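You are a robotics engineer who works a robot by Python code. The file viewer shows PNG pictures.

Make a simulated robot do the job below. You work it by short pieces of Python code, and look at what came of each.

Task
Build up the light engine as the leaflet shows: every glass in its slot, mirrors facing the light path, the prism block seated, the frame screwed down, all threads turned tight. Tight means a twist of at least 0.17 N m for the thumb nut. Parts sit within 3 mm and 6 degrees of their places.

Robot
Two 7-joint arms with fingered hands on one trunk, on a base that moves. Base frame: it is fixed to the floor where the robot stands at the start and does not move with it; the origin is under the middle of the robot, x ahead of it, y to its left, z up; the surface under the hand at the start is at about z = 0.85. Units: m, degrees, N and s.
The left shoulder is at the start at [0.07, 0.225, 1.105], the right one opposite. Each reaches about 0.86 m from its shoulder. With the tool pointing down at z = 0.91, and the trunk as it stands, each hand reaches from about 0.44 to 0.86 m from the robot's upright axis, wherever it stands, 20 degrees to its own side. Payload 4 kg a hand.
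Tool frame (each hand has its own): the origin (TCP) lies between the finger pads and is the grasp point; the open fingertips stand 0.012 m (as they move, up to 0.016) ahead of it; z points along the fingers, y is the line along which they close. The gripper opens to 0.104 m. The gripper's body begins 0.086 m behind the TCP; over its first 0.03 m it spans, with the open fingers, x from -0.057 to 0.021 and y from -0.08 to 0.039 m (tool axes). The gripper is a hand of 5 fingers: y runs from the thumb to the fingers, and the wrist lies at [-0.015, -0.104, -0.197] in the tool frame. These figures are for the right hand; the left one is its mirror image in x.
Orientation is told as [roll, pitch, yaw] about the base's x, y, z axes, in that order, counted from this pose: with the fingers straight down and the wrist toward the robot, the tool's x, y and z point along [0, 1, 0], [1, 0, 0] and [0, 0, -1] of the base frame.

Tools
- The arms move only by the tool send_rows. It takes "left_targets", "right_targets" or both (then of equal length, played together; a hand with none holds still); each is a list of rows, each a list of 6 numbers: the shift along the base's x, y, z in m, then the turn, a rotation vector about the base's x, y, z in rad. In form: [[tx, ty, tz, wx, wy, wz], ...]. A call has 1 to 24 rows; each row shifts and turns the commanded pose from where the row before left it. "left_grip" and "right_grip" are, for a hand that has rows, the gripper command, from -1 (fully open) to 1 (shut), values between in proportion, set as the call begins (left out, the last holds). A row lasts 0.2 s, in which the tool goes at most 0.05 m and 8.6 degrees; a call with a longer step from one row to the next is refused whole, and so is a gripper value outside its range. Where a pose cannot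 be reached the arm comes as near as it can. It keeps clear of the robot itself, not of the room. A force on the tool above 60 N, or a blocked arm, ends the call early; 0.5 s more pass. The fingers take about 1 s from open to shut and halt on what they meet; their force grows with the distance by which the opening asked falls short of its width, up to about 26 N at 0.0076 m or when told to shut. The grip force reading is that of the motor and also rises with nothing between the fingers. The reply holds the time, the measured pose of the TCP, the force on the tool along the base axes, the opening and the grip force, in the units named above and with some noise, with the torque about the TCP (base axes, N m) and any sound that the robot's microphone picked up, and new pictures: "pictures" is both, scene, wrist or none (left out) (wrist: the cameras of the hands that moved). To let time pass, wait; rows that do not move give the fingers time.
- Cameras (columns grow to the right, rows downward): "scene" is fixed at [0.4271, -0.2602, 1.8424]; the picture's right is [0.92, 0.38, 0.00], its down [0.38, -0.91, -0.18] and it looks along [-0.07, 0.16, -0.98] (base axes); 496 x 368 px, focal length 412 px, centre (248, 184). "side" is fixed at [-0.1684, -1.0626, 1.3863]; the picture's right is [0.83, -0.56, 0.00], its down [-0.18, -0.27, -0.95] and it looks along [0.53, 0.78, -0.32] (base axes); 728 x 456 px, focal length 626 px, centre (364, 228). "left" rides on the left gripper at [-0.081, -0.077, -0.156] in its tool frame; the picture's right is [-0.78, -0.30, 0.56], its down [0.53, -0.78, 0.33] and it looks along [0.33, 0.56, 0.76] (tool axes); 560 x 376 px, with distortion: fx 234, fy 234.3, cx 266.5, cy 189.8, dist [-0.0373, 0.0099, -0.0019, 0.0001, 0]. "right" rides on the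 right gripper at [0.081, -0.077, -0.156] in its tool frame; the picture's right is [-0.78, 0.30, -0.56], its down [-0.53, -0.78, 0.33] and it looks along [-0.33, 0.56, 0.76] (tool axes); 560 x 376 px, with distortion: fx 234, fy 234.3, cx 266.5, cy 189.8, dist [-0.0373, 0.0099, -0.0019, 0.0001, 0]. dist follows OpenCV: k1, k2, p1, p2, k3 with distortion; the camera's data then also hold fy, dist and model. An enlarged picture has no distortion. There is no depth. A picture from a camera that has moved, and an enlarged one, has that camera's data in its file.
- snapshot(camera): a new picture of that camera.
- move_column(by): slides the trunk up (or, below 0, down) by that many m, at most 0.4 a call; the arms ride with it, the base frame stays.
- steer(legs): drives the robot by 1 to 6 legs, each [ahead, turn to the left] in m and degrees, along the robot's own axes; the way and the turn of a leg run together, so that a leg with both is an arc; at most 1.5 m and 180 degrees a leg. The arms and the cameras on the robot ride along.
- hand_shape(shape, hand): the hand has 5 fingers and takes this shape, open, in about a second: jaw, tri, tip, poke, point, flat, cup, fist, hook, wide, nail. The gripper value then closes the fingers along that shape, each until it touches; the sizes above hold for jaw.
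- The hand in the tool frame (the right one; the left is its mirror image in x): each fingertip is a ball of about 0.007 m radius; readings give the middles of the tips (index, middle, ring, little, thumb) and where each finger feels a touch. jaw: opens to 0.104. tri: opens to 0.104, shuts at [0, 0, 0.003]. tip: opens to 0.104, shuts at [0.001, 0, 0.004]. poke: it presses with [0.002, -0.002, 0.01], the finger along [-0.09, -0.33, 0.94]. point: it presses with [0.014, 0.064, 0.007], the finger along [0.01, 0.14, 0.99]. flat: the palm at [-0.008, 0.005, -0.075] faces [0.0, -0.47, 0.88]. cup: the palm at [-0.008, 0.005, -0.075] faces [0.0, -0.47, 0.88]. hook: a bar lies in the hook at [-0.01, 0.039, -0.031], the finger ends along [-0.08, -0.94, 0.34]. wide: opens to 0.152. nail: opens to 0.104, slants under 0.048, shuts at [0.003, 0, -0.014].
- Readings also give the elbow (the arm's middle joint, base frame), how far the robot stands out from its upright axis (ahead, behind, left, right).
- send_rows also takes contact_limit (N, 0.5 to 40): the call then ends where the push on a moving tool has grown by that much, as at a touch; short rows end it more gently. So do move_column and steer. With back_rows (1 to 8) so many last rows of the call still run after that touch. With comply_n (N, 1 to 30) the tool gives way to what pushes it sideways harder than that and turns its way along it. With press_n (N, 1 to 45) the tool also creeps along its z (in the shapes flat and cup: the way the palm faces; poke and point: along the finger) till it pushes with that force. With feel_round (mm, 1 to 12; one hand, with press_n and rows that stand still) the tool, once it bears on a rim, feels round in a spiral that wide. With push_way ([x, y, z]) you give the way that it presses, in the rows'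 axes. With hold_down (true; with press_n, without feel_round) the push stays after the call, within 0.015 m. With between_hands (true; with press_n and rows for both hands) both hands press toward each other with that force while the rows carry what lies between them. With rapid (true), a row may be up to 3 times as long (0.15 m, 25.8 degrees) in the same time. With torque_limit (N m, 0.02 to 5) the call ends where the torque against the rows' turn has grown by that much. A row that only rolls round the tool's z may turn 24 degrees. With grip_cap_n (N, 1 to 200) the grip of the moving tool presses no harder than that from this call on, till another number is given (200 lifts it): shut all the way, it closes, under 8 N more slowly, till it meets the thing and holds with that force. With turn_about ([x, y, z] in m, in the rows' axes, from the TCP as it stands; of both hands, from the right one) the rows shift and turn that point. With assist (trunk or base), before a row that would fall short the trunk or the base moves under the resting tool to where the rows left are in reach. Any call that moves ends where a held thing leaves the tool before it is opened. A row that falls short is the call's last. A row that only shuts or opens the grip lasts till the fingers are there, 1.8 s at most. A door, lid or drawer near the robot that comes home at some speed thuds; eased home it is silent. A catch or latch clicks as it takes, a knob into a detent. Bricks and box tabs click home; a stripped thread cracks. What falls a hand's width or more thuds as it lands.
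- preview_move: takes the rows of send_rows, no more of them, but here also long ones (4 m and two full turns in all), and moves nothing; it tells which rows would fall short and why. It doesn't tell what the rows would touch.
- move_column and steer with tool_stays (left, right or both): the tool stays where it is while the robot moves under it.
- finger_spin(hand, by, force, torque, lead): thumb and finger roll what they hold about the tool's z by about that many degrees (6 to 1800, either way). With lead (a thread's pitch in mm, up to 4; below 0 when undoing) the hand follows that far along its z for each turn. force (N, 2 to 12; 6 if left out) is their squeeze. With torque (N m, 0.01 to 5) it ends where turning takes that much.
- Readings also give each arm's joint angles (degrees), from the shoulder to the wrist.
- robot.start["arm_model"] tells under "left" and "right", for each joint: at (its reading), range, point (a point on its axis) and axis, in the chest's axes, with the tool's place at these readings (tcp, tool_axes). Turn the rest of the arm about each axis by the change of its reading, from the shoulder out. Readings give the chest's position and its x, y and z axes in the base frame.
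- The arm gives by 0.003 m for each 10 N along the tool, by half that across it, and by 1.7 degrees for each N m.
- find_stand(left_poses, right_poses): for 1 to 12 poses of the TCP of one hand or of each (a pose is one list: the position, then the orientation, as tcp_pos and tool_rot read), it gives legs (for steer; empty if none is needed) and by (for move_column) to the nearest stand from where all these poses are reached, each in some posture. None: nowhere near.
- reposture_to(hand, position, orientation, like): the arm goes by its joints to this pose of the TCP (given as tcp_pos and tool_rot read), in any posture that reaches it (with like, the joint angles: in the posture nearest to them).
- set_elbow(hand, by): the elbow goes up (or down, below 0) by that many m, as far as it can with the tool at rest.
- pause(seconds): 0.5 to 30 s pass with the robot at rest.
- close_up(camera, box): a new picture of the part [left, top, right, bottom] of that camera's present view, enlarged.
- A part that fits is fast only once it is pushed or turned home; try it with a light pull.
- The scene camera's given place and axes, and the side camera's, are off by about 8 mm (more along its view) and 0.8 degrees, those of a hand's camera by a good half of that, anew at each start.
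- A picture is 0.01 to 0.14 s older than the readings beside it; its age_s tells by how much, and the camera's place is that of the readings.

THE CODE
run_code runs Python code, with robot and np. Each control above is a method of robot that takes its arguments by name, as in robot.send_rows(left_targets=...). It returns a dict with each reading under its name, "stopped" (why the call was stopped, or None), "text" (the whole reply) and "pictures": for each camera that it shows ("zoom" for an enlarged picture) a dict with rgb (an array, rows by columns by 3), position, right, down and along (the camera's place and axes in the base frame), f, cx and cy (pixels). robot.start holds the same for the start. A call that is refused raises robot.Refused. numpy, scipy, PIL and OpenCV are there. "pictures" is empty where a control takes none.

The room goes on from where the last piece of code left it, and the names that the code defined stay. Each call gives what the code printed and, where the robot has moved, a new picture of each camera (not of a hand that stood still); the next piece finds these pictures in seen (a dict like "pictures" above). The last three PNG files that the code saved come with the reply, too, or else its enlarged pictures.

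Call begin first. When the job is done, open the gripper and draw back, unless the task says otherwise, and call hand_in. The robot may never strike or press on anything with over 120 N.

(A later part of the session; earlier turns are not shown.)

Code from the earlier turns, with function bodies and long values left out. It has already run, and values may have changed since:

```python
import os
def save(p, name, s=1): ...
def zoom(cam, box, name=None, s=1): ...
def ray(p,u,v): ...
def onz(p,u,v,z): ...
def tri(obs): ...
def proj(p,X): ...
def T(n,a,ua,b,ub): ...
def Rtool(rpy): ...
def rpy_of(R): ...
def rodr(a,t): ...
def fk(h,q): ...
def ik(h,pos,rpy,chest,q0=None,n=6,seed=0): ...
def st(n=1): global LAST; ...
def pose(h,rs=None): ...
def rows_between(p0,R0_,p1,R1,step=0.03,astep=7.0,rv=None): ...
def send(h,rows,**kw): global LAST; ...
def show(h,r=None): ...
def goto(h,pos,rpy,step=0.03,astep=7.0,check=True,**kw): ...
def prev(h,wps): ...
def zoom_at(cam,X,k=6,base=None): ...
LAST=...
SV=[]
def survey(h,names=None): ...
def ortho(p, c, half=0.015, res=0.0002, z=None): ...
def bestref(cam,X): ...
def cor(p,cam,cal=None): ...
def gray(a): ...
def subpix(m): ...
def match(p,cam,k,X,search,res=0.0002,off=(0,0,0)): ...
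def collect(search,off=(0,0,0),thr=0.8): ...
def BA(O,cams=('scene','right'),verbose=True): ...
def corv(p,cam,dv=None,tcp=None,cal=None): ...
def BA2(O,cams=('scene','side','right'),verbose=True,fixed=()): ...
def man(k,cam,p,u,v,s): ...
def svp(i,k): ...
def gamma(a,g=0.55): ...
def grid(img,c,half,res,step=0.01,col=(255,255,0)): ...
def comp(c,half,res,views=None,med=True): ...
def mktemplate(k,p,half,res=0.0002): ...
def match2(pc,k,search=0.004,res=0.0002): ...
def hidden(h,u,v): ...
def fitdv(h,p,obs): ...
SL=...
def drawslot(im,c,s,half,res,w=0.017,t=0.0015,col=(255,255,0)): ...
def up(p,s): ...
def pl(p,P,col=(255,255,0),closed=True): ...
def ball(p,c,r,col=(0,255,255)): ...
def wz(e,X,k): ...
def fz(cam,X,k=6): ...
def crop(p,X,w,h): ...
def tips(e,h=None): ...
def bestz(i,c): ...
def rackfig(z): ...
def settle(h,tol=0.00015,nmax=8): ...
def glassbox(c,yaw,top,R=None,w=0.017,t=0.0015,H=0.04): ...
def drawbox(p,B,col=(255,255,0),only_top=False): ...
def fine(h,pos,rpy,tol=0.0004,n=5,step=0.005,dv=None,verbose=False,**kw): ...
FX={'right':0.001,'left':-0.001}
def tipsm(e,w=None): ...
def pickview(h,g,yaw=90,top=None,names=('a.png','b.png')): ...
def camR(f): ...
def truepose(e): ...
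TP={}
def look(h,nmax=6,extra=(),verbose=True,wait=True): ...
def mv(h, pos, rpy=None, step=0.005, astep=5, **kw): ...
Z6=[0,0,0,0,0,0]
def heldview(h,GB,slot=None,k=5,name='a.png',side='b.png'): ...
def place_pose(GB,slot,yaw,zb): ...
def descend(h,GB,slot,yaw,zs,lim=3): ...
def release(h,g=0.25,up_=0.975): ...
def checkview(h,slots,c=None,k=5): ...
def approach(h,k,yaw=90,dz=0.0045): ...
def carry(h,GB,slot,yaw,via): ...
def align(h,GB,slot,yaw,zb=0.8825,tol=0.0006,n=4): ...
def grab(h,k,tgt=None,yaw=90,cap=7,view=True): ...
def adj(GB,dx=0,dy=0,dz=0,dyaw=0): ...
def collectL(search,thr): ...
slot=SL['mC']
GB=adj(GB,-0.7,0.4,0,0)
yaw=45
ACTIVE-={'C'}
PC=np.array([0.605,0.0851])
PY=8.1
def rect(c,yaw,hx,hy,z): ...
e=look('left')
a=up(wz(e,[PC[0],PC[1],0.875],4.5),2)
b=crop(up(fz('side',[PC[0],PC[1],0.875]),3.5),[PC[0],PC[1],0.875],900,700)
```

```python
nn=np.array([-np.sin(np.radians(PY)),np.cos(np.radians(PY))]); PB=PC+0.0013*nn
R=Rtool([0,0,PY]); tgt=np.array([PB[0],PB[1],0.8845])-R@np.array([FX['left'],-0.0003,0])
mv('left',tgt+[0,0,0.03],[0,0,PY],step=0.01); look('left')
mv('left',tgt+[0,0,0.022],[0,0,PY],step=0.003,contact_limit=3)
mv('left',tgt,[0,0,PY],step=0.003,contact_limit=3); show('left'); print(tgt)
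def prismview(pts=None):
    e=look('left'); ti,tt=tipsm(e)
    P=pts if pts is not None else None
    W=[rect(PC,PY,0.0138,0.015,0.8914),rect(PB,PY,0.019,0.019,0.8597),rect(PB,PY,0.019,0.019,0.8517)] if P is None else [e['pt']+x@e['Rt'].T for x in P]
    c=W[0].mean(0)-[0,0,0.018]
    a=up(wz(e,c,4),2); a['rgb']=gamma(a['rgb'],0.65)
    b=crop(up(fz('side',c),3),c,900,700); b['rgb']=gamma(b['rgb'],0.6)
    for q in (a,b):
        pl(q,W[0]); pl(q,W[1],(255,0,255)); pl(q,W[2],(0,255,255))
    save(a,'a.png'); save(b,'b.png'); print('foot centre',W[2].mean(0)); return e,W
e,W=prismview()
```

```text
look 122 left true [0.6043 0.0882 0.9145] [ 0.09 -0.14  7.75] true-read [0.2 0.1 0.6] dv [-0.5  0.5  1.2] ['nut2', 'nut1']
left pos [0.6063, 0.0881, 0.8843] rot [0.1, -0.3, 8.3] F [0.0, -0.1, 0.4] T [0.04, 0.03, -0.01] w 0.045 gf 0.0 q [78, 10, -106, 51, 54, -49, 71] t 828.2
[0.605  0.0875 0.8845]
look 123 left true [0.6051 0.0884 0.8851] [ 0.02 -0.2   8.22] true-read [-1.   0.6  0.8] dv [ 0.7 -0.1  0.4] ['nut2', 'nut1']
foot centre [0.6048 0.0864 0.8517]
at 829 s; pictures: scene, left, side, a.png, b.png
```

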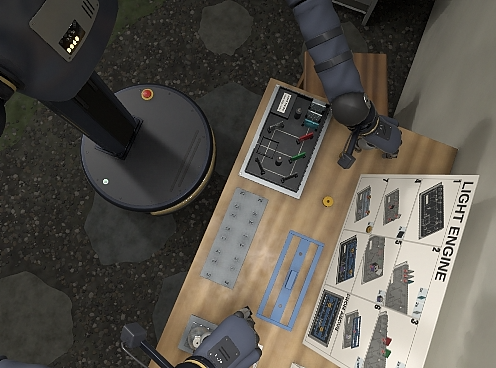

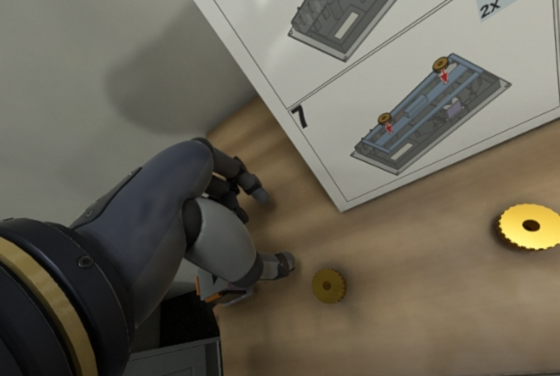

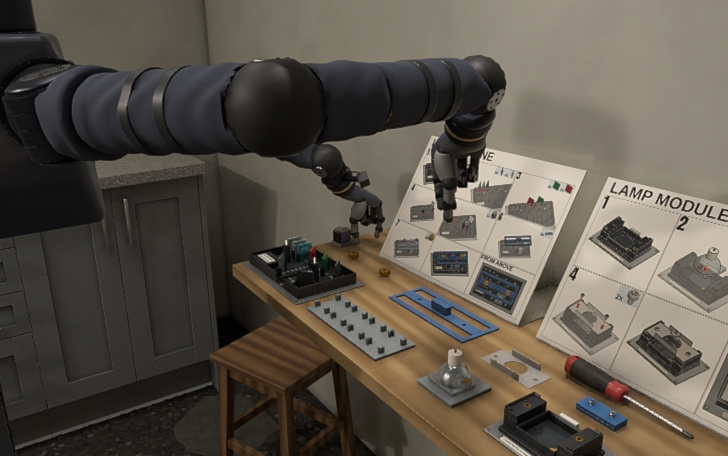

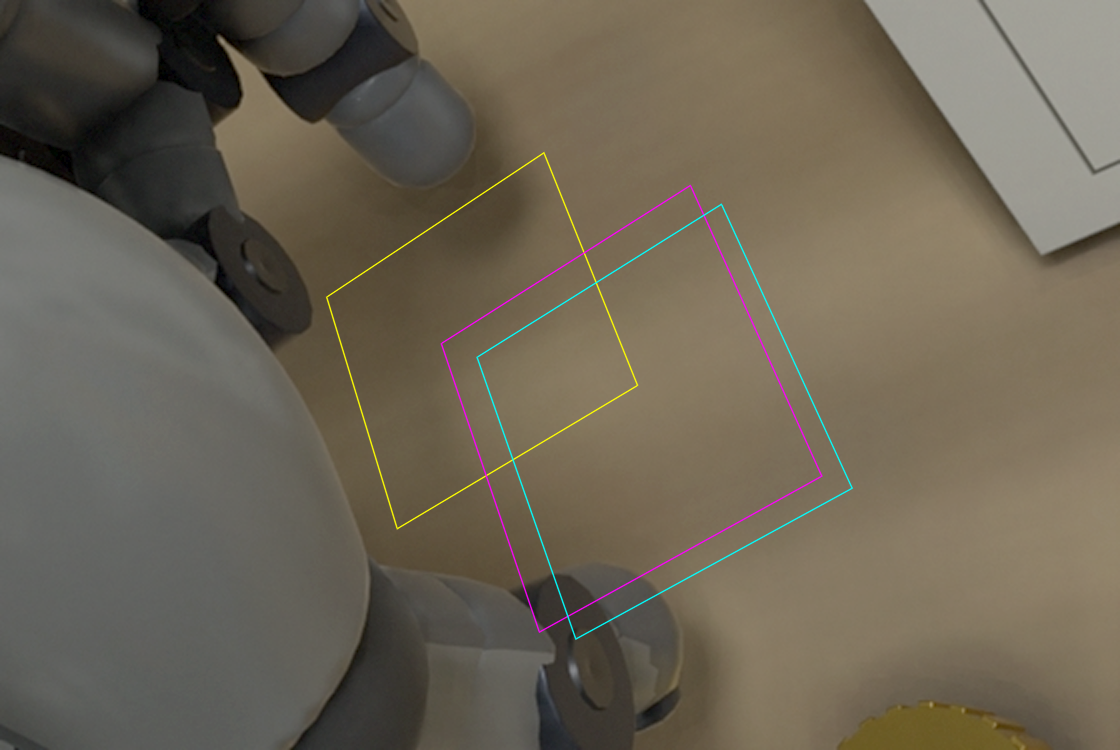

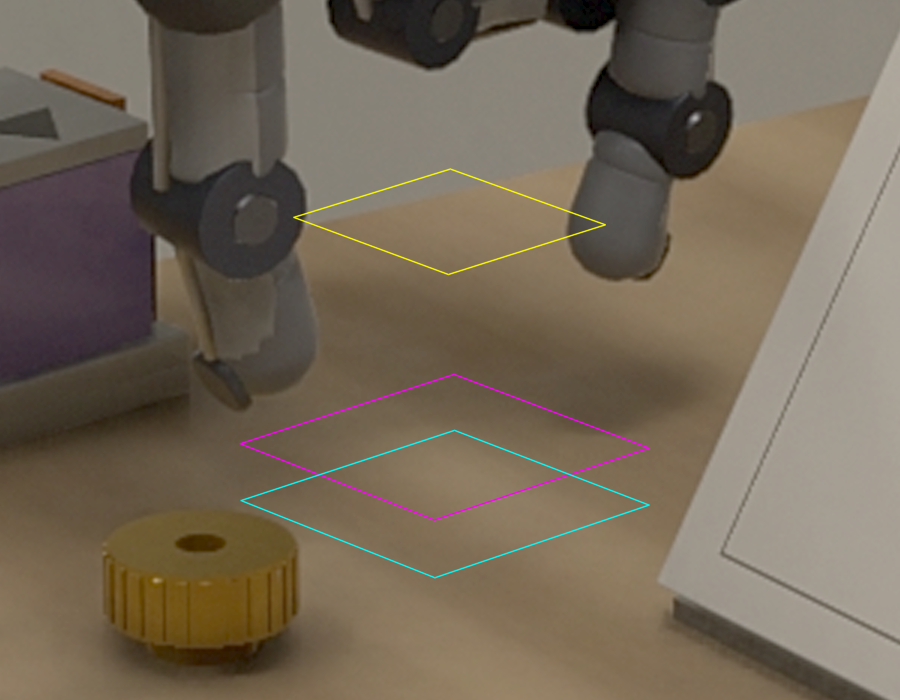

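```python
save(np.hstack([SV[121]['full']['rgb'],SV[122]['full']['rgb']]),'a.png',1.2)
b=up(fz('side',[0.58,0.12,0.875],5),1.6); b['rgb']=gamma(b['rgb'],0.65); save(b,'b.png'); SD=b
c=up(fz('scene',[0.58,0.12,0.875],5),2.2); c['rgb']=gamma(c['rgb'],0.7); save(c,'c.png')
r=robot.pause(seconds=1); print(r['text'][:900])
```

```text
time: 829.7
left_tcp_pos: [0.6062, 0.0879, 0.8843]
left_tool_rot: [0.1, -0.2, 8.2]
left_ft_force: [-1.2, 0.0, 0.2]
left_mean force: [-0.06, 0.17, 0.22]
left_wrist_torque: [0.01, 0.03, 0.0]
left_grip_width: 0.045
left_finger_force: 0.1
left_shape: tip
left_fingertips: [[0.0002, 0.0312, 0.0037], [0.0077, -0.0031, -0.0482], [0.0256, -0.0074, -0.0556], [0.0357, -0.0084, -0.0628], [0.0, -0.032, 0.0038]]
left_joint angles: [77.8, 10.4, -106.1, 51.0, 54.0, -49.2, 70.7]
left_elbow: [0.2702, 0.2671, 1.1938]
right_tcp_pos: [0.4405, -0.3707, 1.0996]
right_tool_rot: [-0.1, -0.3, 59.9]
right_ft_force: [0.2, -0.3, 0.2]
right_mean force: [0.12, 0.03, -0.44]
right_wrist_torque: [0.02, -0.03, -0.01]
right_grip_width: 0.037
right_finger_force: 0.1
right_shape: tip
right_fingertips: [[0.0003, 0.0274, 0.0047], [-0.0094, -0.0039, -0.0485], [-0.0253, -0.007, -0.0561], [-0.0366, -0.007, -0.0619], [-0.0004, -0.
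at 830 s; pictures: scene, side, a.png, b.png, c.png
```

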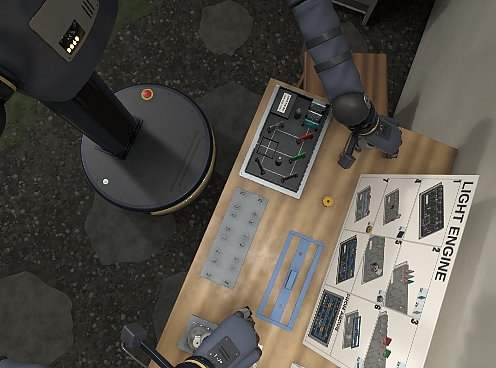

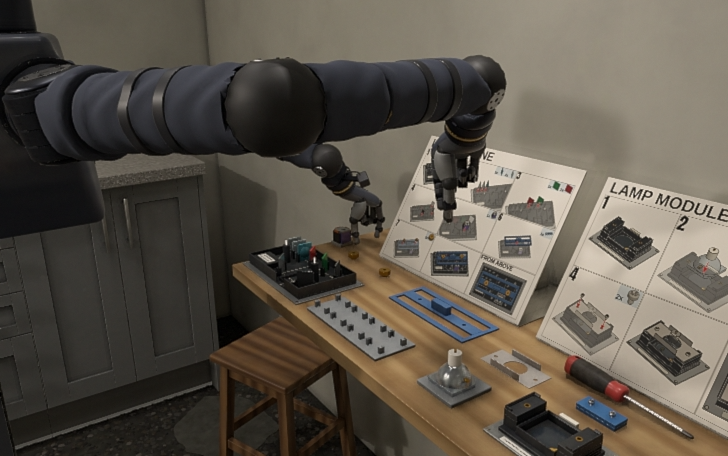

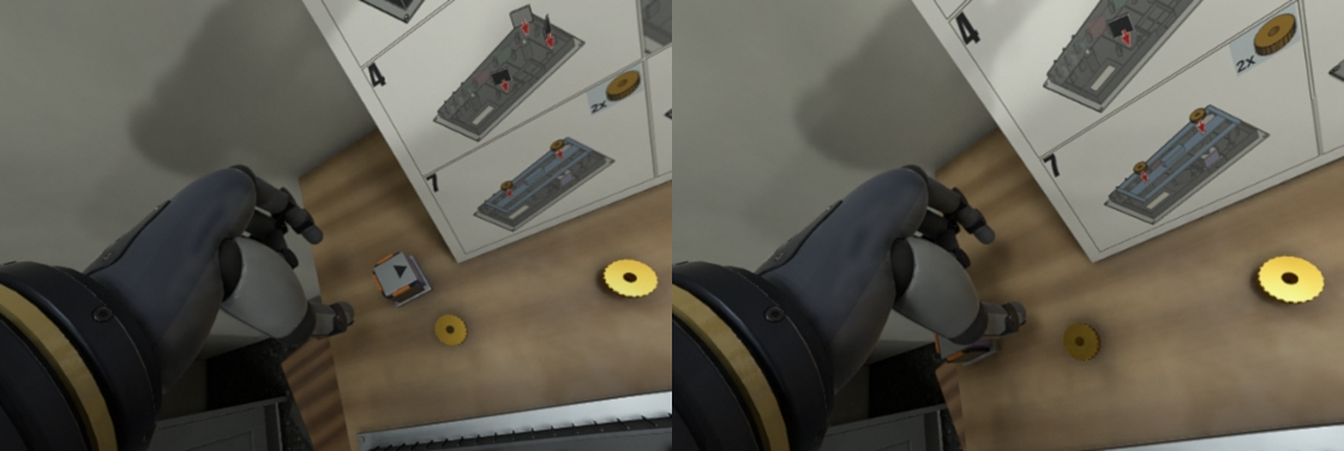

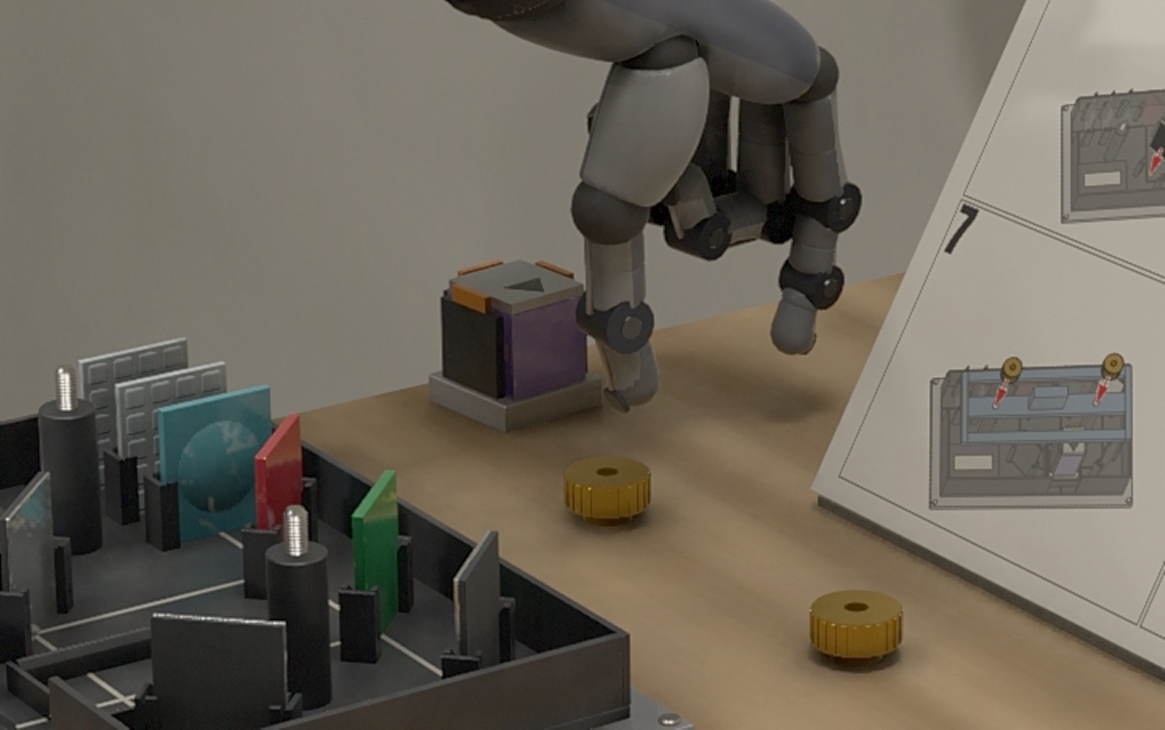

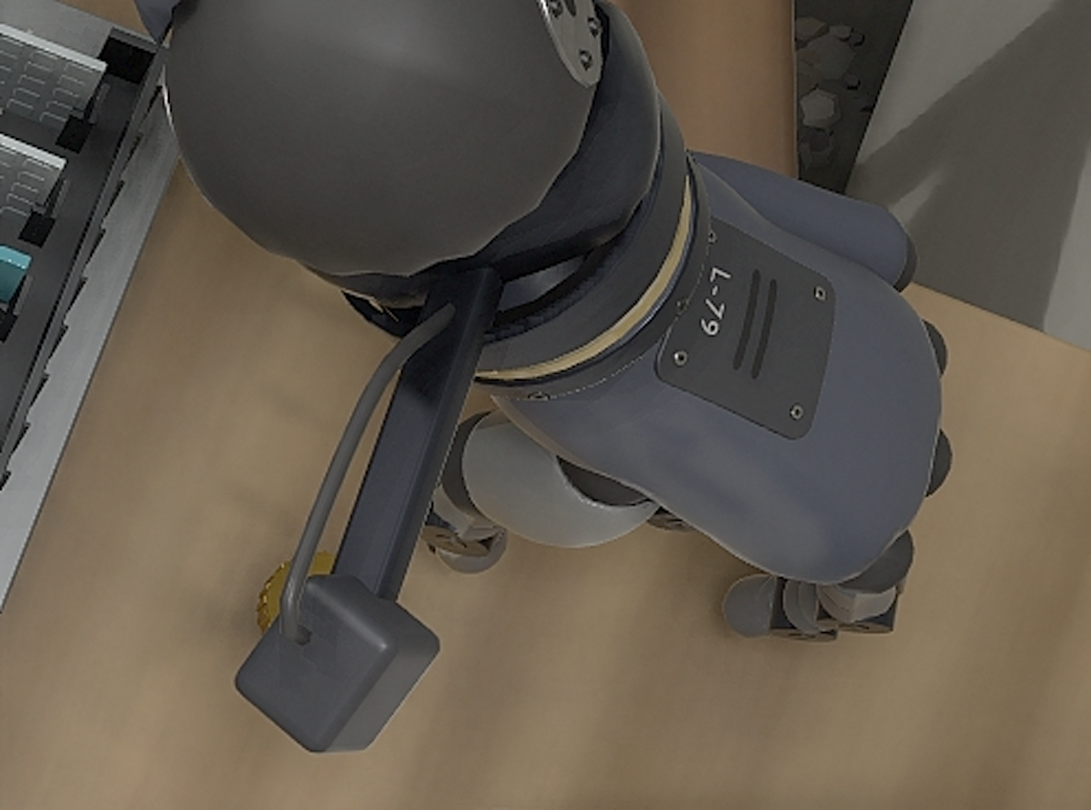

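```python
ACTIVE-={'prism'}
p,R=TP['left']
mv('left',p+[0,0,0.09],step=0.006,contact_limit=3); show('left')
prev('left',[[0.57,0.18,0.975,0,0,8]])
mv('left',[0.57,0.18,0.975],[0,0,8],step=0.015); show('left')
e=look('left')
print(onz(SD,522,283,0.8914))
c=onz(SD,522,283,0.8914)
PZ=up(wz(e,c-[0,0,0.015],4.5),2); PZ['rgb']=gamma(PZ['rgb'],0.7); save(PZ,'a.png')
save(grid(gamma(ortho(PZ,c,0.03,0.0001),1.0),c,0.03,0.0001),'b.png')
```

```text
left pos [0.6056, 0.0876, 0.9738] rot [0.1, -0.2, 8.2] F [-1.2, 0.4, -0.2] T [-0.01, -0.01, -0.03] w 0.045 gf 0.0 q [86, 15, -103, 61, 58, -58, 69] t 833.6
every row is in reach
left fingertips at the last pose, as now bent (base frame): [[0.601, 0.184, 0.971], [0.566, 0.187, 1.023], [0.56, 0.204, 1.03], [0.558, 0.215, 1.037], [0.539, 0.175, 0.972]]
left pos [0.5715, 0.1806, 0.9748] rot [0.0, 0.0, 8.4] F [-0.3, -0.1, 0.1] T [0.03, 0.02, 0.03] w 0.045 gf 0.0 q [89, 31, -106, 78, 57, -56, 70] t 835.5
look 124 left true [0.5699 0.18   0.9752] [-0.01  0.25  8.35] true-read [-1.7 -0.4  0.9] dv [0.5 0.3 0.1] ['nut1']
[0.5795 0.1522 0.8914]
at 836 s; pictures: scene, left, side, a.png, b.png
```

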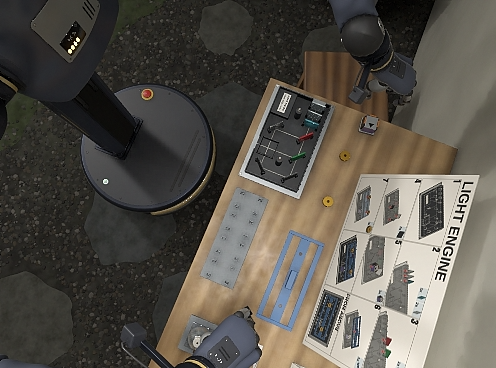

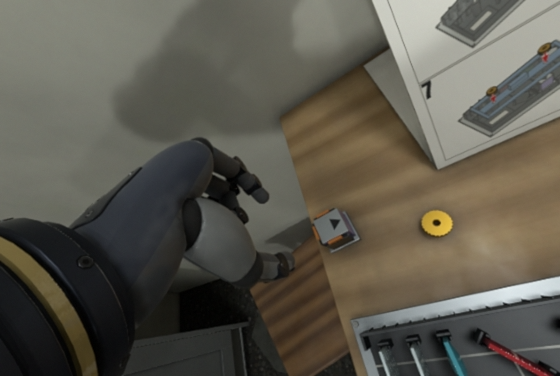

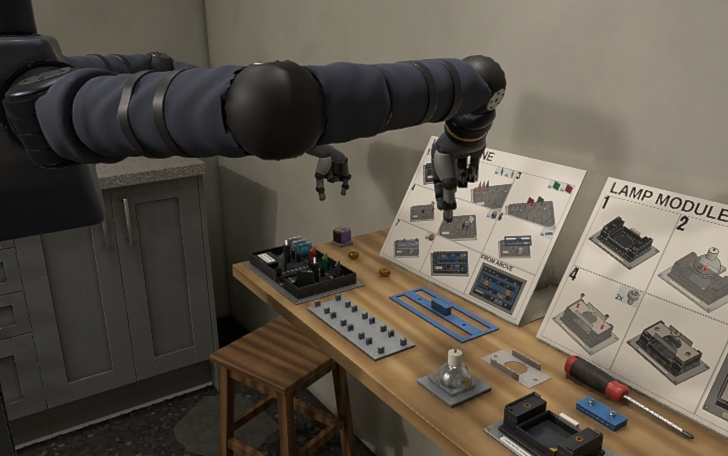

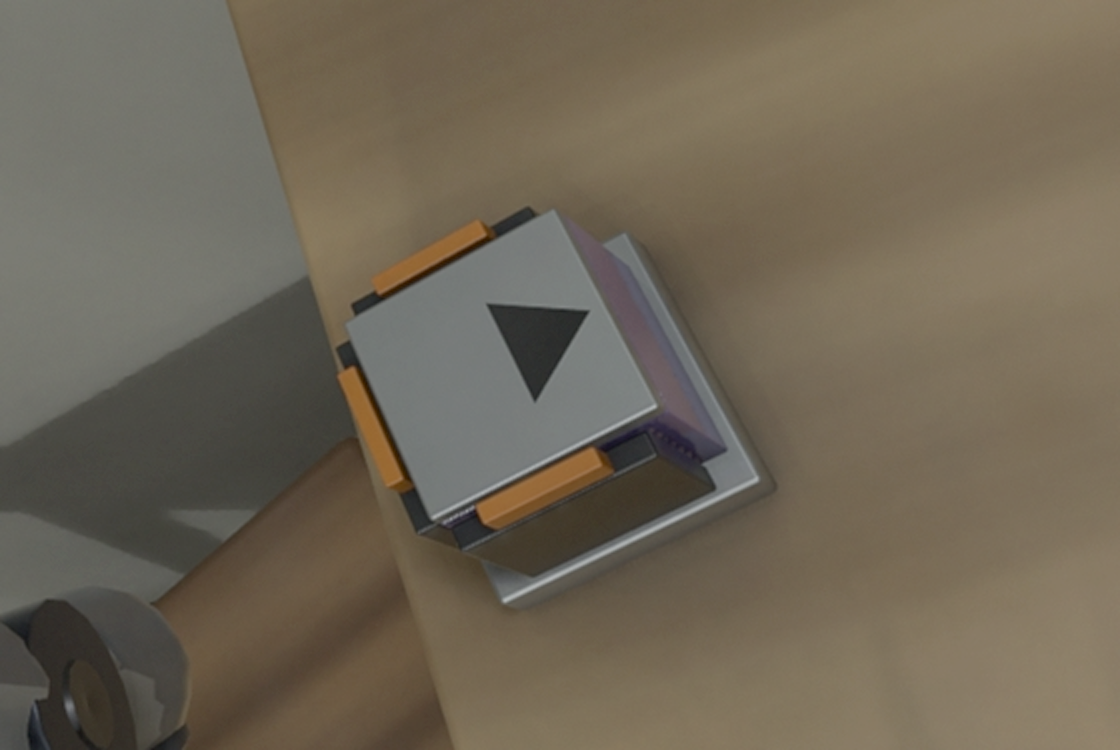

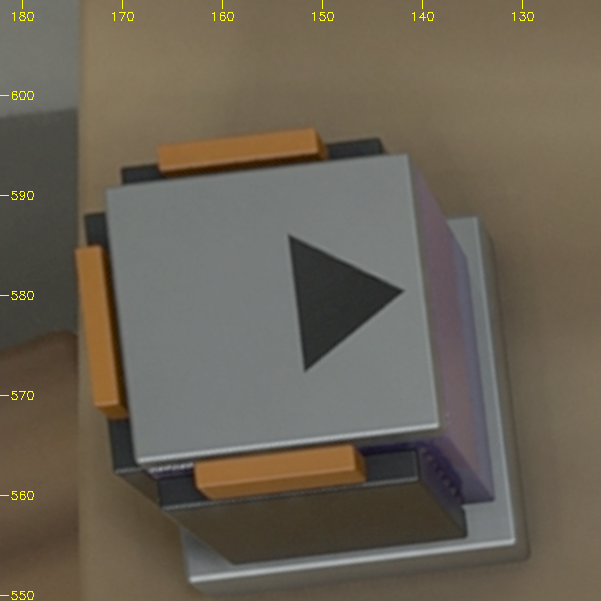

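```python
cap=np.array([onz(PZ,u,v,0.8914) for u,v in [(346,326),(556,210),(657,407),(433,519)]])
PC=cap.mean(0)[:2]; d=(cap[0]+cap[1]-cap[2]-cap[3]); d2=(cap[0]+cap[3]-cap[1]-cap[2])
PY=(np.degrees(np.arctan2(d[1],d[0]))+np.degrees(np.arctan2(d2[1],d2[0]))-90)/2; print(PC,PY)
nn=np.array([-np.sin(np.radians(PY)),np.cos(np.radians(PY))]); PB=PC+0.0013*nn
R=Rtool([0,0,PY]); tgt=np.array([PB[0],PB[1],0.8845])-R@np.array([FX['left'],-0.0003,0])
mv('left',tgt+[0,0,0.028],[0,0,PY],step=0.008,contact_limit=3,grip=0.0); show('left')
e,W=prismview()
```

```text
[0.5786 0.1549] 6.627404682614312
left pos [0.581, 0.1581, 0.9103] rot [0.0, 0.0, 6.2] F [-0.2, 0.6, -0.2] T [-0.03, 0.01, 0.01] w 0.0515 gf 0.0 q [83, 25, -108, 69, 53, -50, 72] t 839.2
look 125 left true [0.5796 0.1577 0.9113] [0.07 0.07 6.42] true-read [-1.1 -0.2  1.1] dv [-0.3  0.  -0.1] ['nut1']
foot centre [0.5784 0.1562 0.8517]
at 840 s; pictures: scene, left, side, a.png, b.png
```

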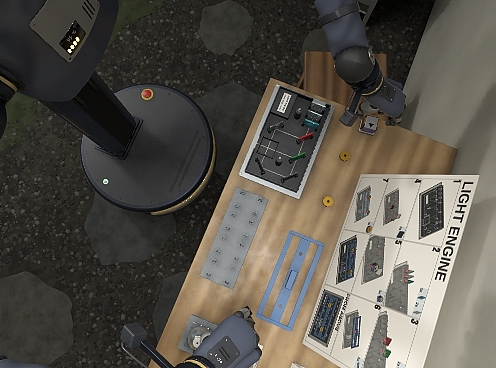

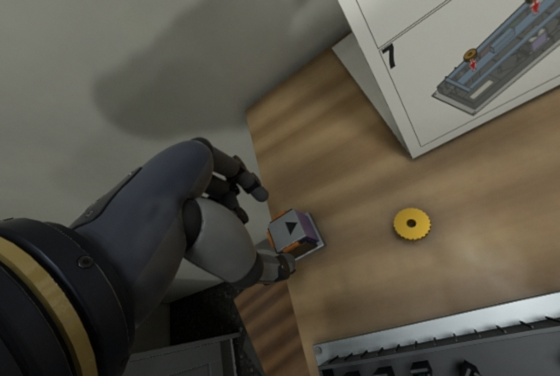

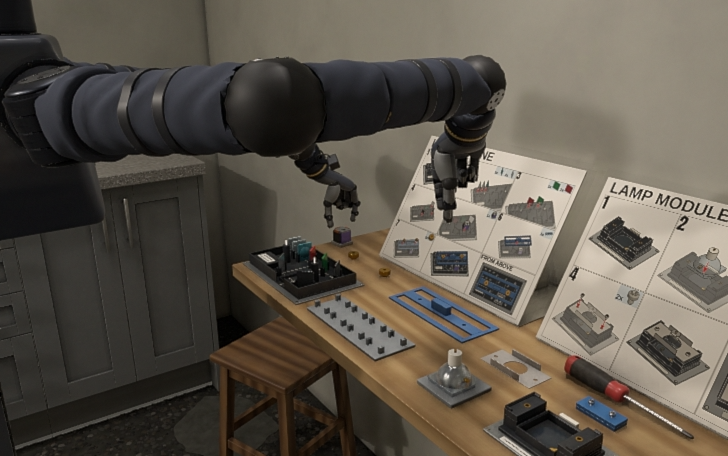

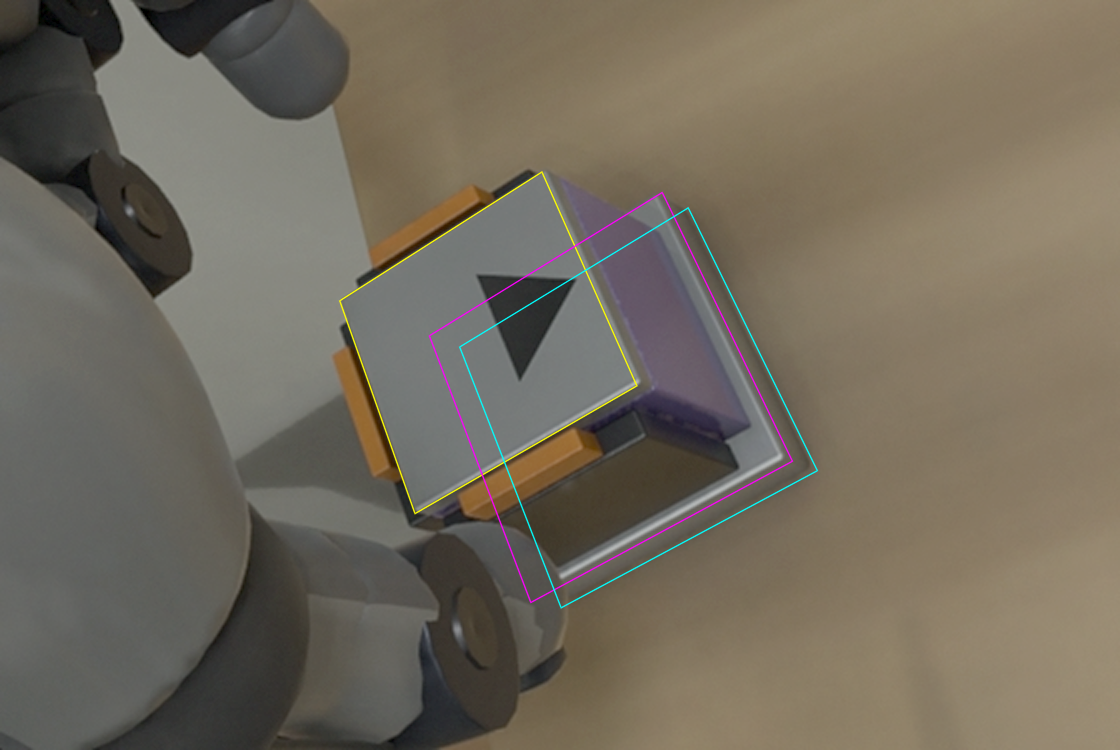

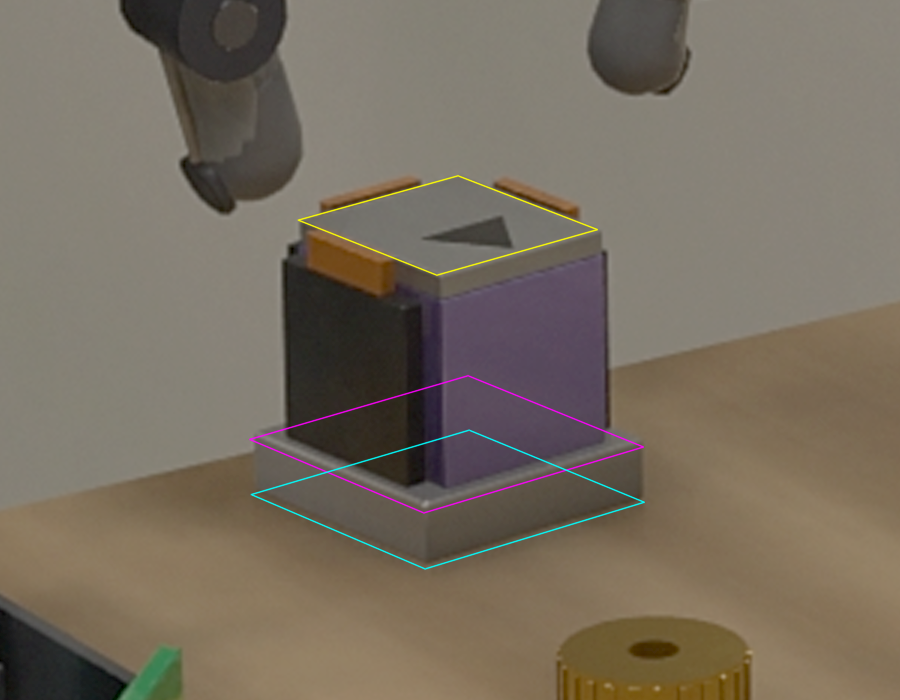

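```python
mv('left',tgt,[0,0,PY],step=0.003,contact_limit=2.5); show('left'); print(tgt)
e,W=prismview()
```

```text
left pos [0.579, 0.1552, 0.8834] rot [0.0, -0.1, 6.2] F [0.0, -0.1, 0.2] T [-0.03, -0.01, 0.02] w 0.0515 gf 0.1 q [80, 24, -108, 67, 51, -48, 73] t 841.8
[0.5786 0.1573 0.8845]
look 126 left true [0.5778 0.1567 0.885 ] [ 0.14 -0.12  6.41] true-read [-1.   1.6  1.6] dv [-0.3 -0.5 -0.1] ['nut1']
foot centre [0.5784 0.1562 0.8517]
at 842 s; pictures: scene, left, side, a.png, b.png
```

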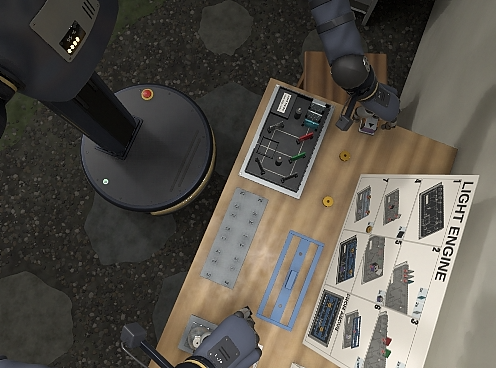

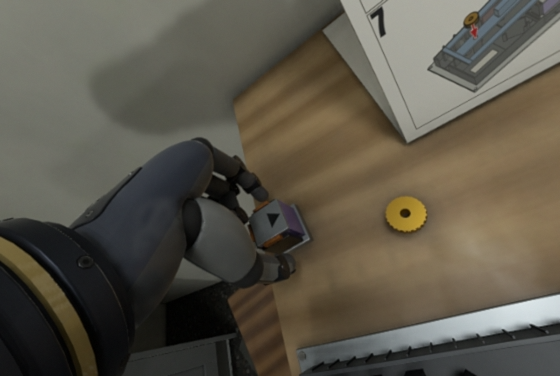

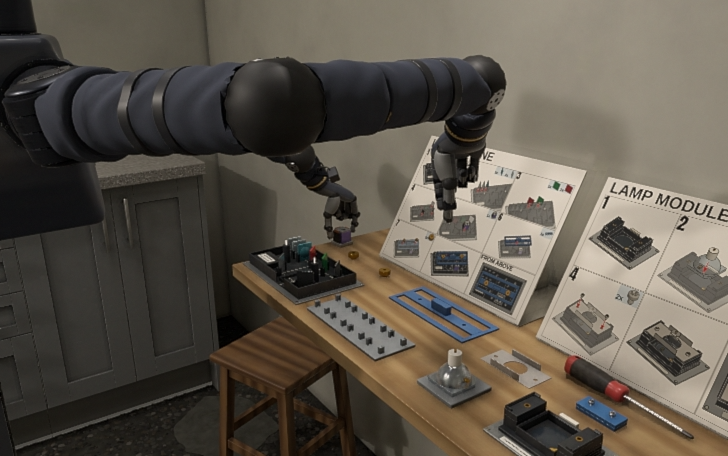

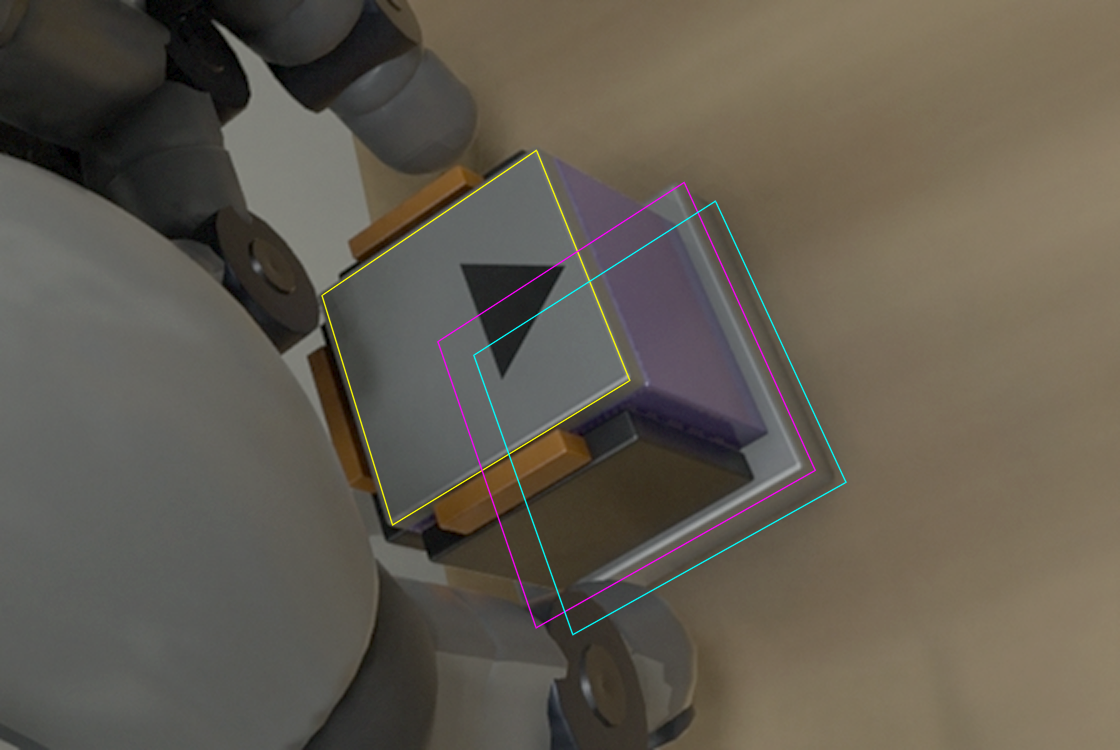

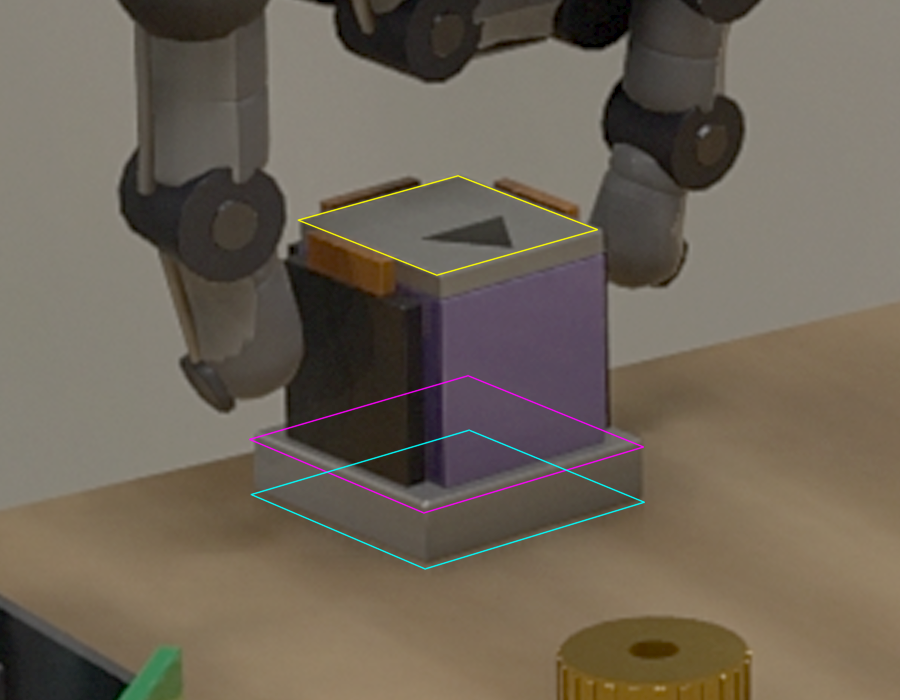

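```python
mv('left',tgt+[0,0,-0.0018],[0,0,PY],step=0.001,contact_limit=2.5)
r=send('left',[Z6]*5,grip=1,grip_cap_n=12); show('left'); print(r.get('left_touch'),r['left_mean force'])
assert 0.025<LAST['left_grip_width']<0.04
e,W=prismview(); os.replace('a.png','c.png')
PT=[(w-e['pt'])@e['Rt'] for w in W]; print('foot in tool',PT[2].mean(0)*1000)
p=e['pt'].copy()
mv('left',p+[0,0,0.012],step=0.002); r=send('left',[Z6]*4); print(r['left_mean force'])
e,W=prismview(PT); show('left')
```

```text
left pos [0.5808, 0.157, 0.8785] rot [-0.3, -0.1, 6.6] F [0.0, 0.1, -0.1] T [-0.01, 0.01, -0.01] w 0.029 gf 11.9 q [79, 24, -108, 66, 51, -47, 73] t 845.6
[[0.0008, 0.0181, 0.0038], None, None, None, [0.0, -0.0181, 0.0029]] [-0.05, -0.16, 0.02]
look 127 left true [0.5801 0.1579 0.8801] [-0.3  -0.07  6.63] true-read [-0.7  0.9  1.7] dv [-1.   0.1 -0.3] ['nut1']
foot centre [0.5784 0.1562 0.8517]
foot in tool [-1.3349 -1.9416 28.4115]
[-0.09, -0.23, -0.92]
look 128 left true [0.5793 0.1571 0.8938] [-0.19 -0.11  6.57] true-read [-1.9  0.8  0.8] dv [-1.1  0.2 -0.3] ['nut1']
foot centre [0.5775 0.1555 0.8654]
left pos [0.5812, 0.1563, 0.893] rot [-0.3, -0.1, 6.6] F [-0.2, 0.4, -1.5] T [0.0, -0.03, 0.0] w 0.0289 gf 11.9 q [80, 25, -107, 67, 51, -48, 72] t 849.2
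at 849 s; pictures: scene, left, side, c.png, a.png, b.png
```

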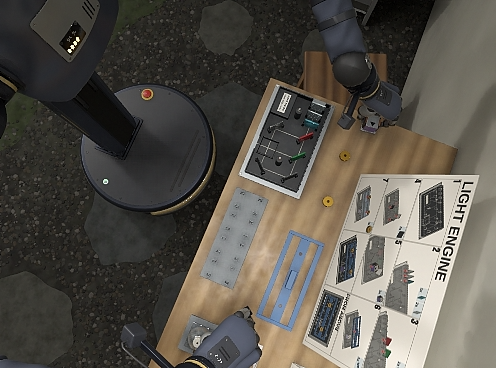

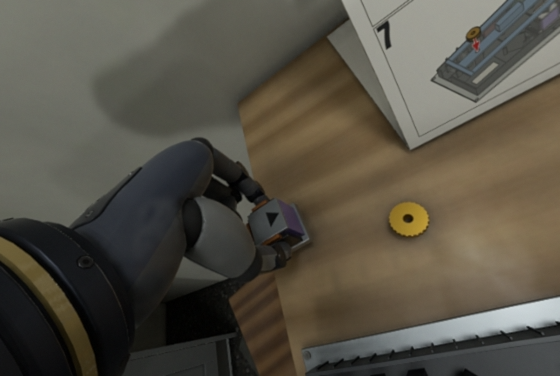

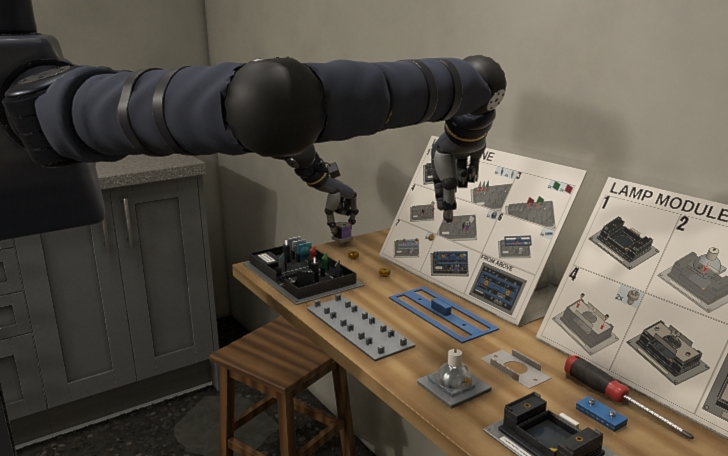

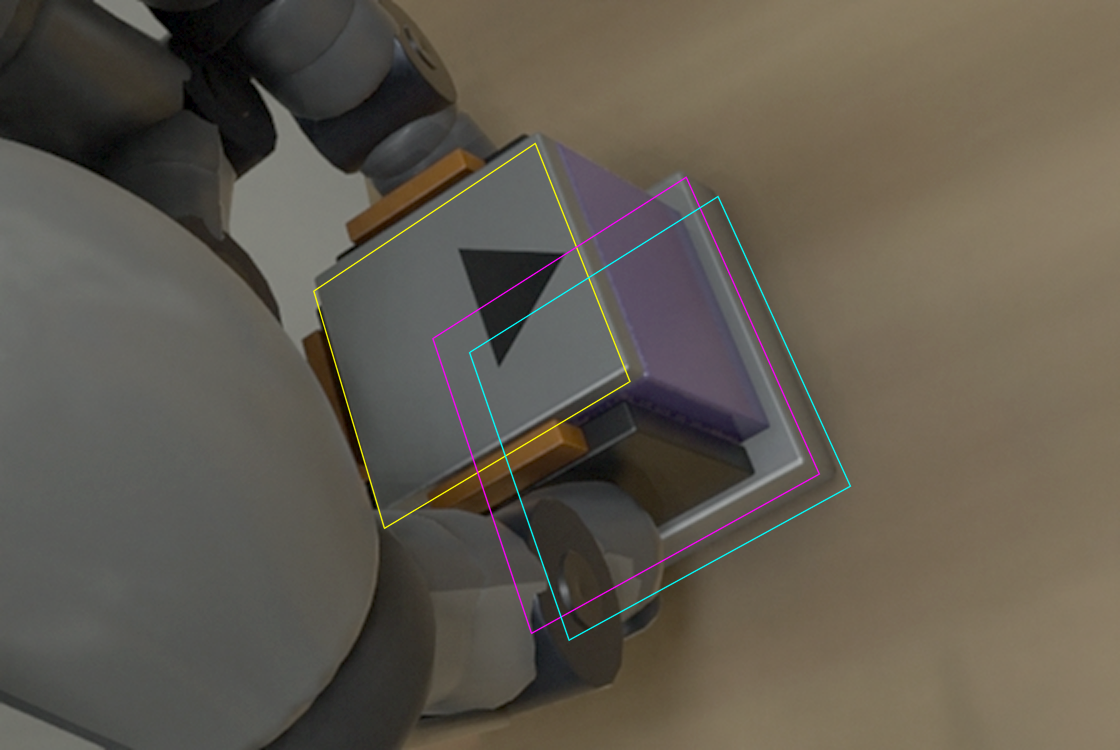

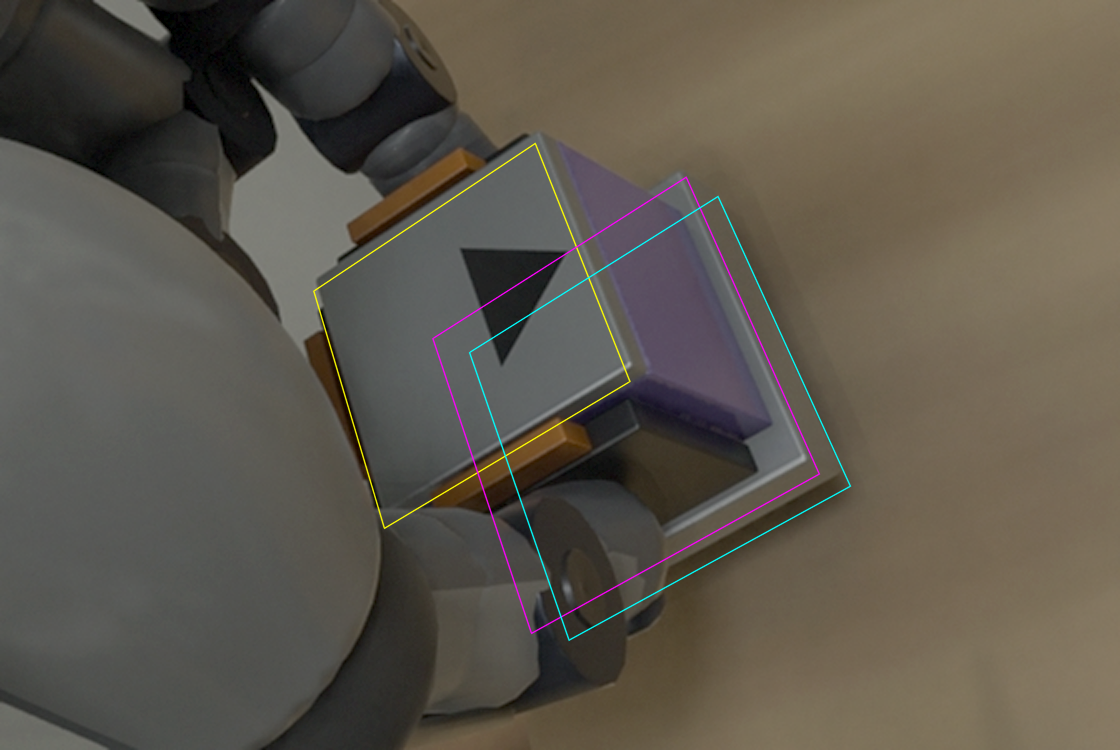

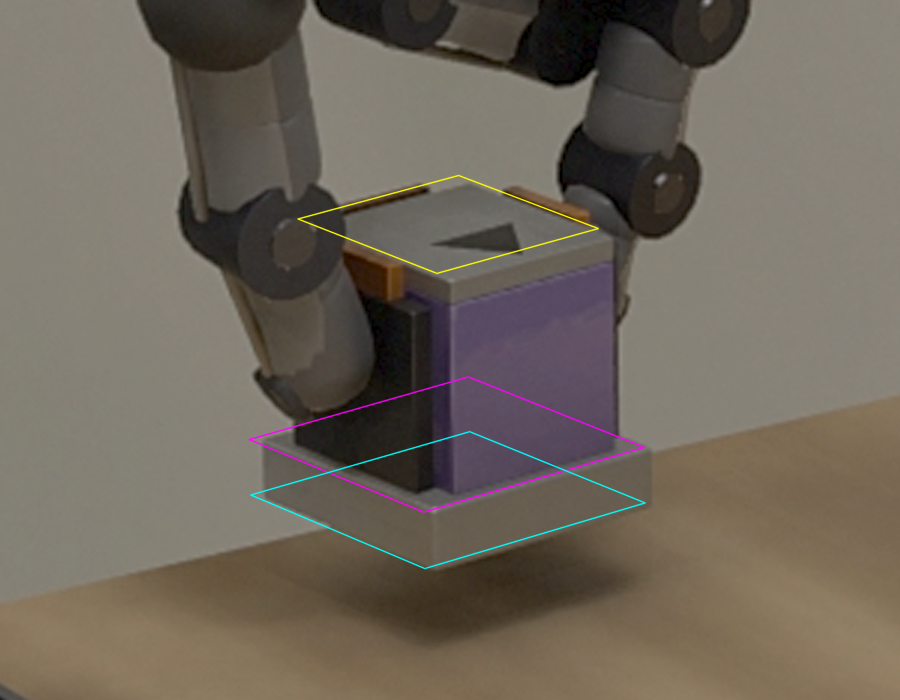

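```python
PT=[w+np.array([-0.0002,0.0013,0.0006]) for w in PT]
SEAT=np.array([0.3694,0.0113])
def ppose(zb,yaw=-90): return np.array([SEAT[0],SEAT[1],zb])-Rtool([0,0,yaw])@PT[2].mean(0)
p,R=TP['left']
mv('left',[0.565,0.135,0.98],step=0.01); show('left')
prev('left',[[0.46,0.07,0.98,0,0,-45],list(ppose(0.945))+[0,0,-90],list(ppose(0.86))+[0,0,-90]])
mv('left',[0.46,0.07,0.98],[0,0,-45],step=0.015); show('left')
mv('left',ppose(0.945),[0,0,-90],step=0.015); show('left')
def seatview(k=4):
    e=look('left'); W=[e['pt']+x@e['Rt'].T for x in PT]; c=(W[2].mean(0)+[SEAT[0],SEAT[1],0.868])/2
    a=up(wz(e,c,k),2); a['rgb']=gamma(a['rgb'],0.6)
    b=crop(up(fz('side',c),2.5),c,900,700); b['rgb']=gamma(b['rgb'],0.55)
    for q in (a,b):
        pl(q,W[0]); pl(q,W[2],(255,0,255)); pl(q,rect(SEAT,0,0.0212,0.0212,0.869),(0,255,255))
    save(a,'a.png'); save(b,'b.png'); print('foot centre',W[2].mean(0)); return e,W
e,W=seatview(3)
```

```text
left pos [0.5662, 0.1349, 0.9794] rot [-0.2, -0.2, 6.6] F [-0.2, -0.9, -1.3] T [-0.05, -0.01, -0.03] w 0.0289 gf 12.1 q [88, 27, -105, 78, 55, -58, 73] t 851.6
every row is in reach
left fingertips at the last pose, as now bent (base frame): [[0.371, -0.011, 0.885], [0.379, 0.013, 0.948], [0.397, 0.015, 0.954], [0.408, 0.017, 0.96], [0.371, 0.035, 0.886]]
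left pos [0.4612, 0.0695, 0.978] rot [0.2, 0.2, -44.6] F [0.9, 0.2, -1.3] T [0.04, -0.01, 0.01] w 0.0289 gf 11.6 q [91, 35, -108, 95, 74, -38, 25] t 854.2
left pos [0.3724, 0.0101, 0.974] rot [-0.3, 0.0, -89.8] F [0.4, 0.7, -1.6] T [0.0, -0.03, 0.02] w 0.0289 gf 12.3 q [86, 32, -101, 96, 106, -45, -35] t 856.3
look 129 left true [0.3725 0.0118 0.9737] [ -0.31  -0.14 -89.73] true-read [ 0.1  1.4 -0.2] dv [ 0.3 -0.3 -0.7] ['X', 'nut1']
foot centre [0.3708 0.0123 0.9447]
at 857 s; pictures: scene, left, side, a.png, b.png
```

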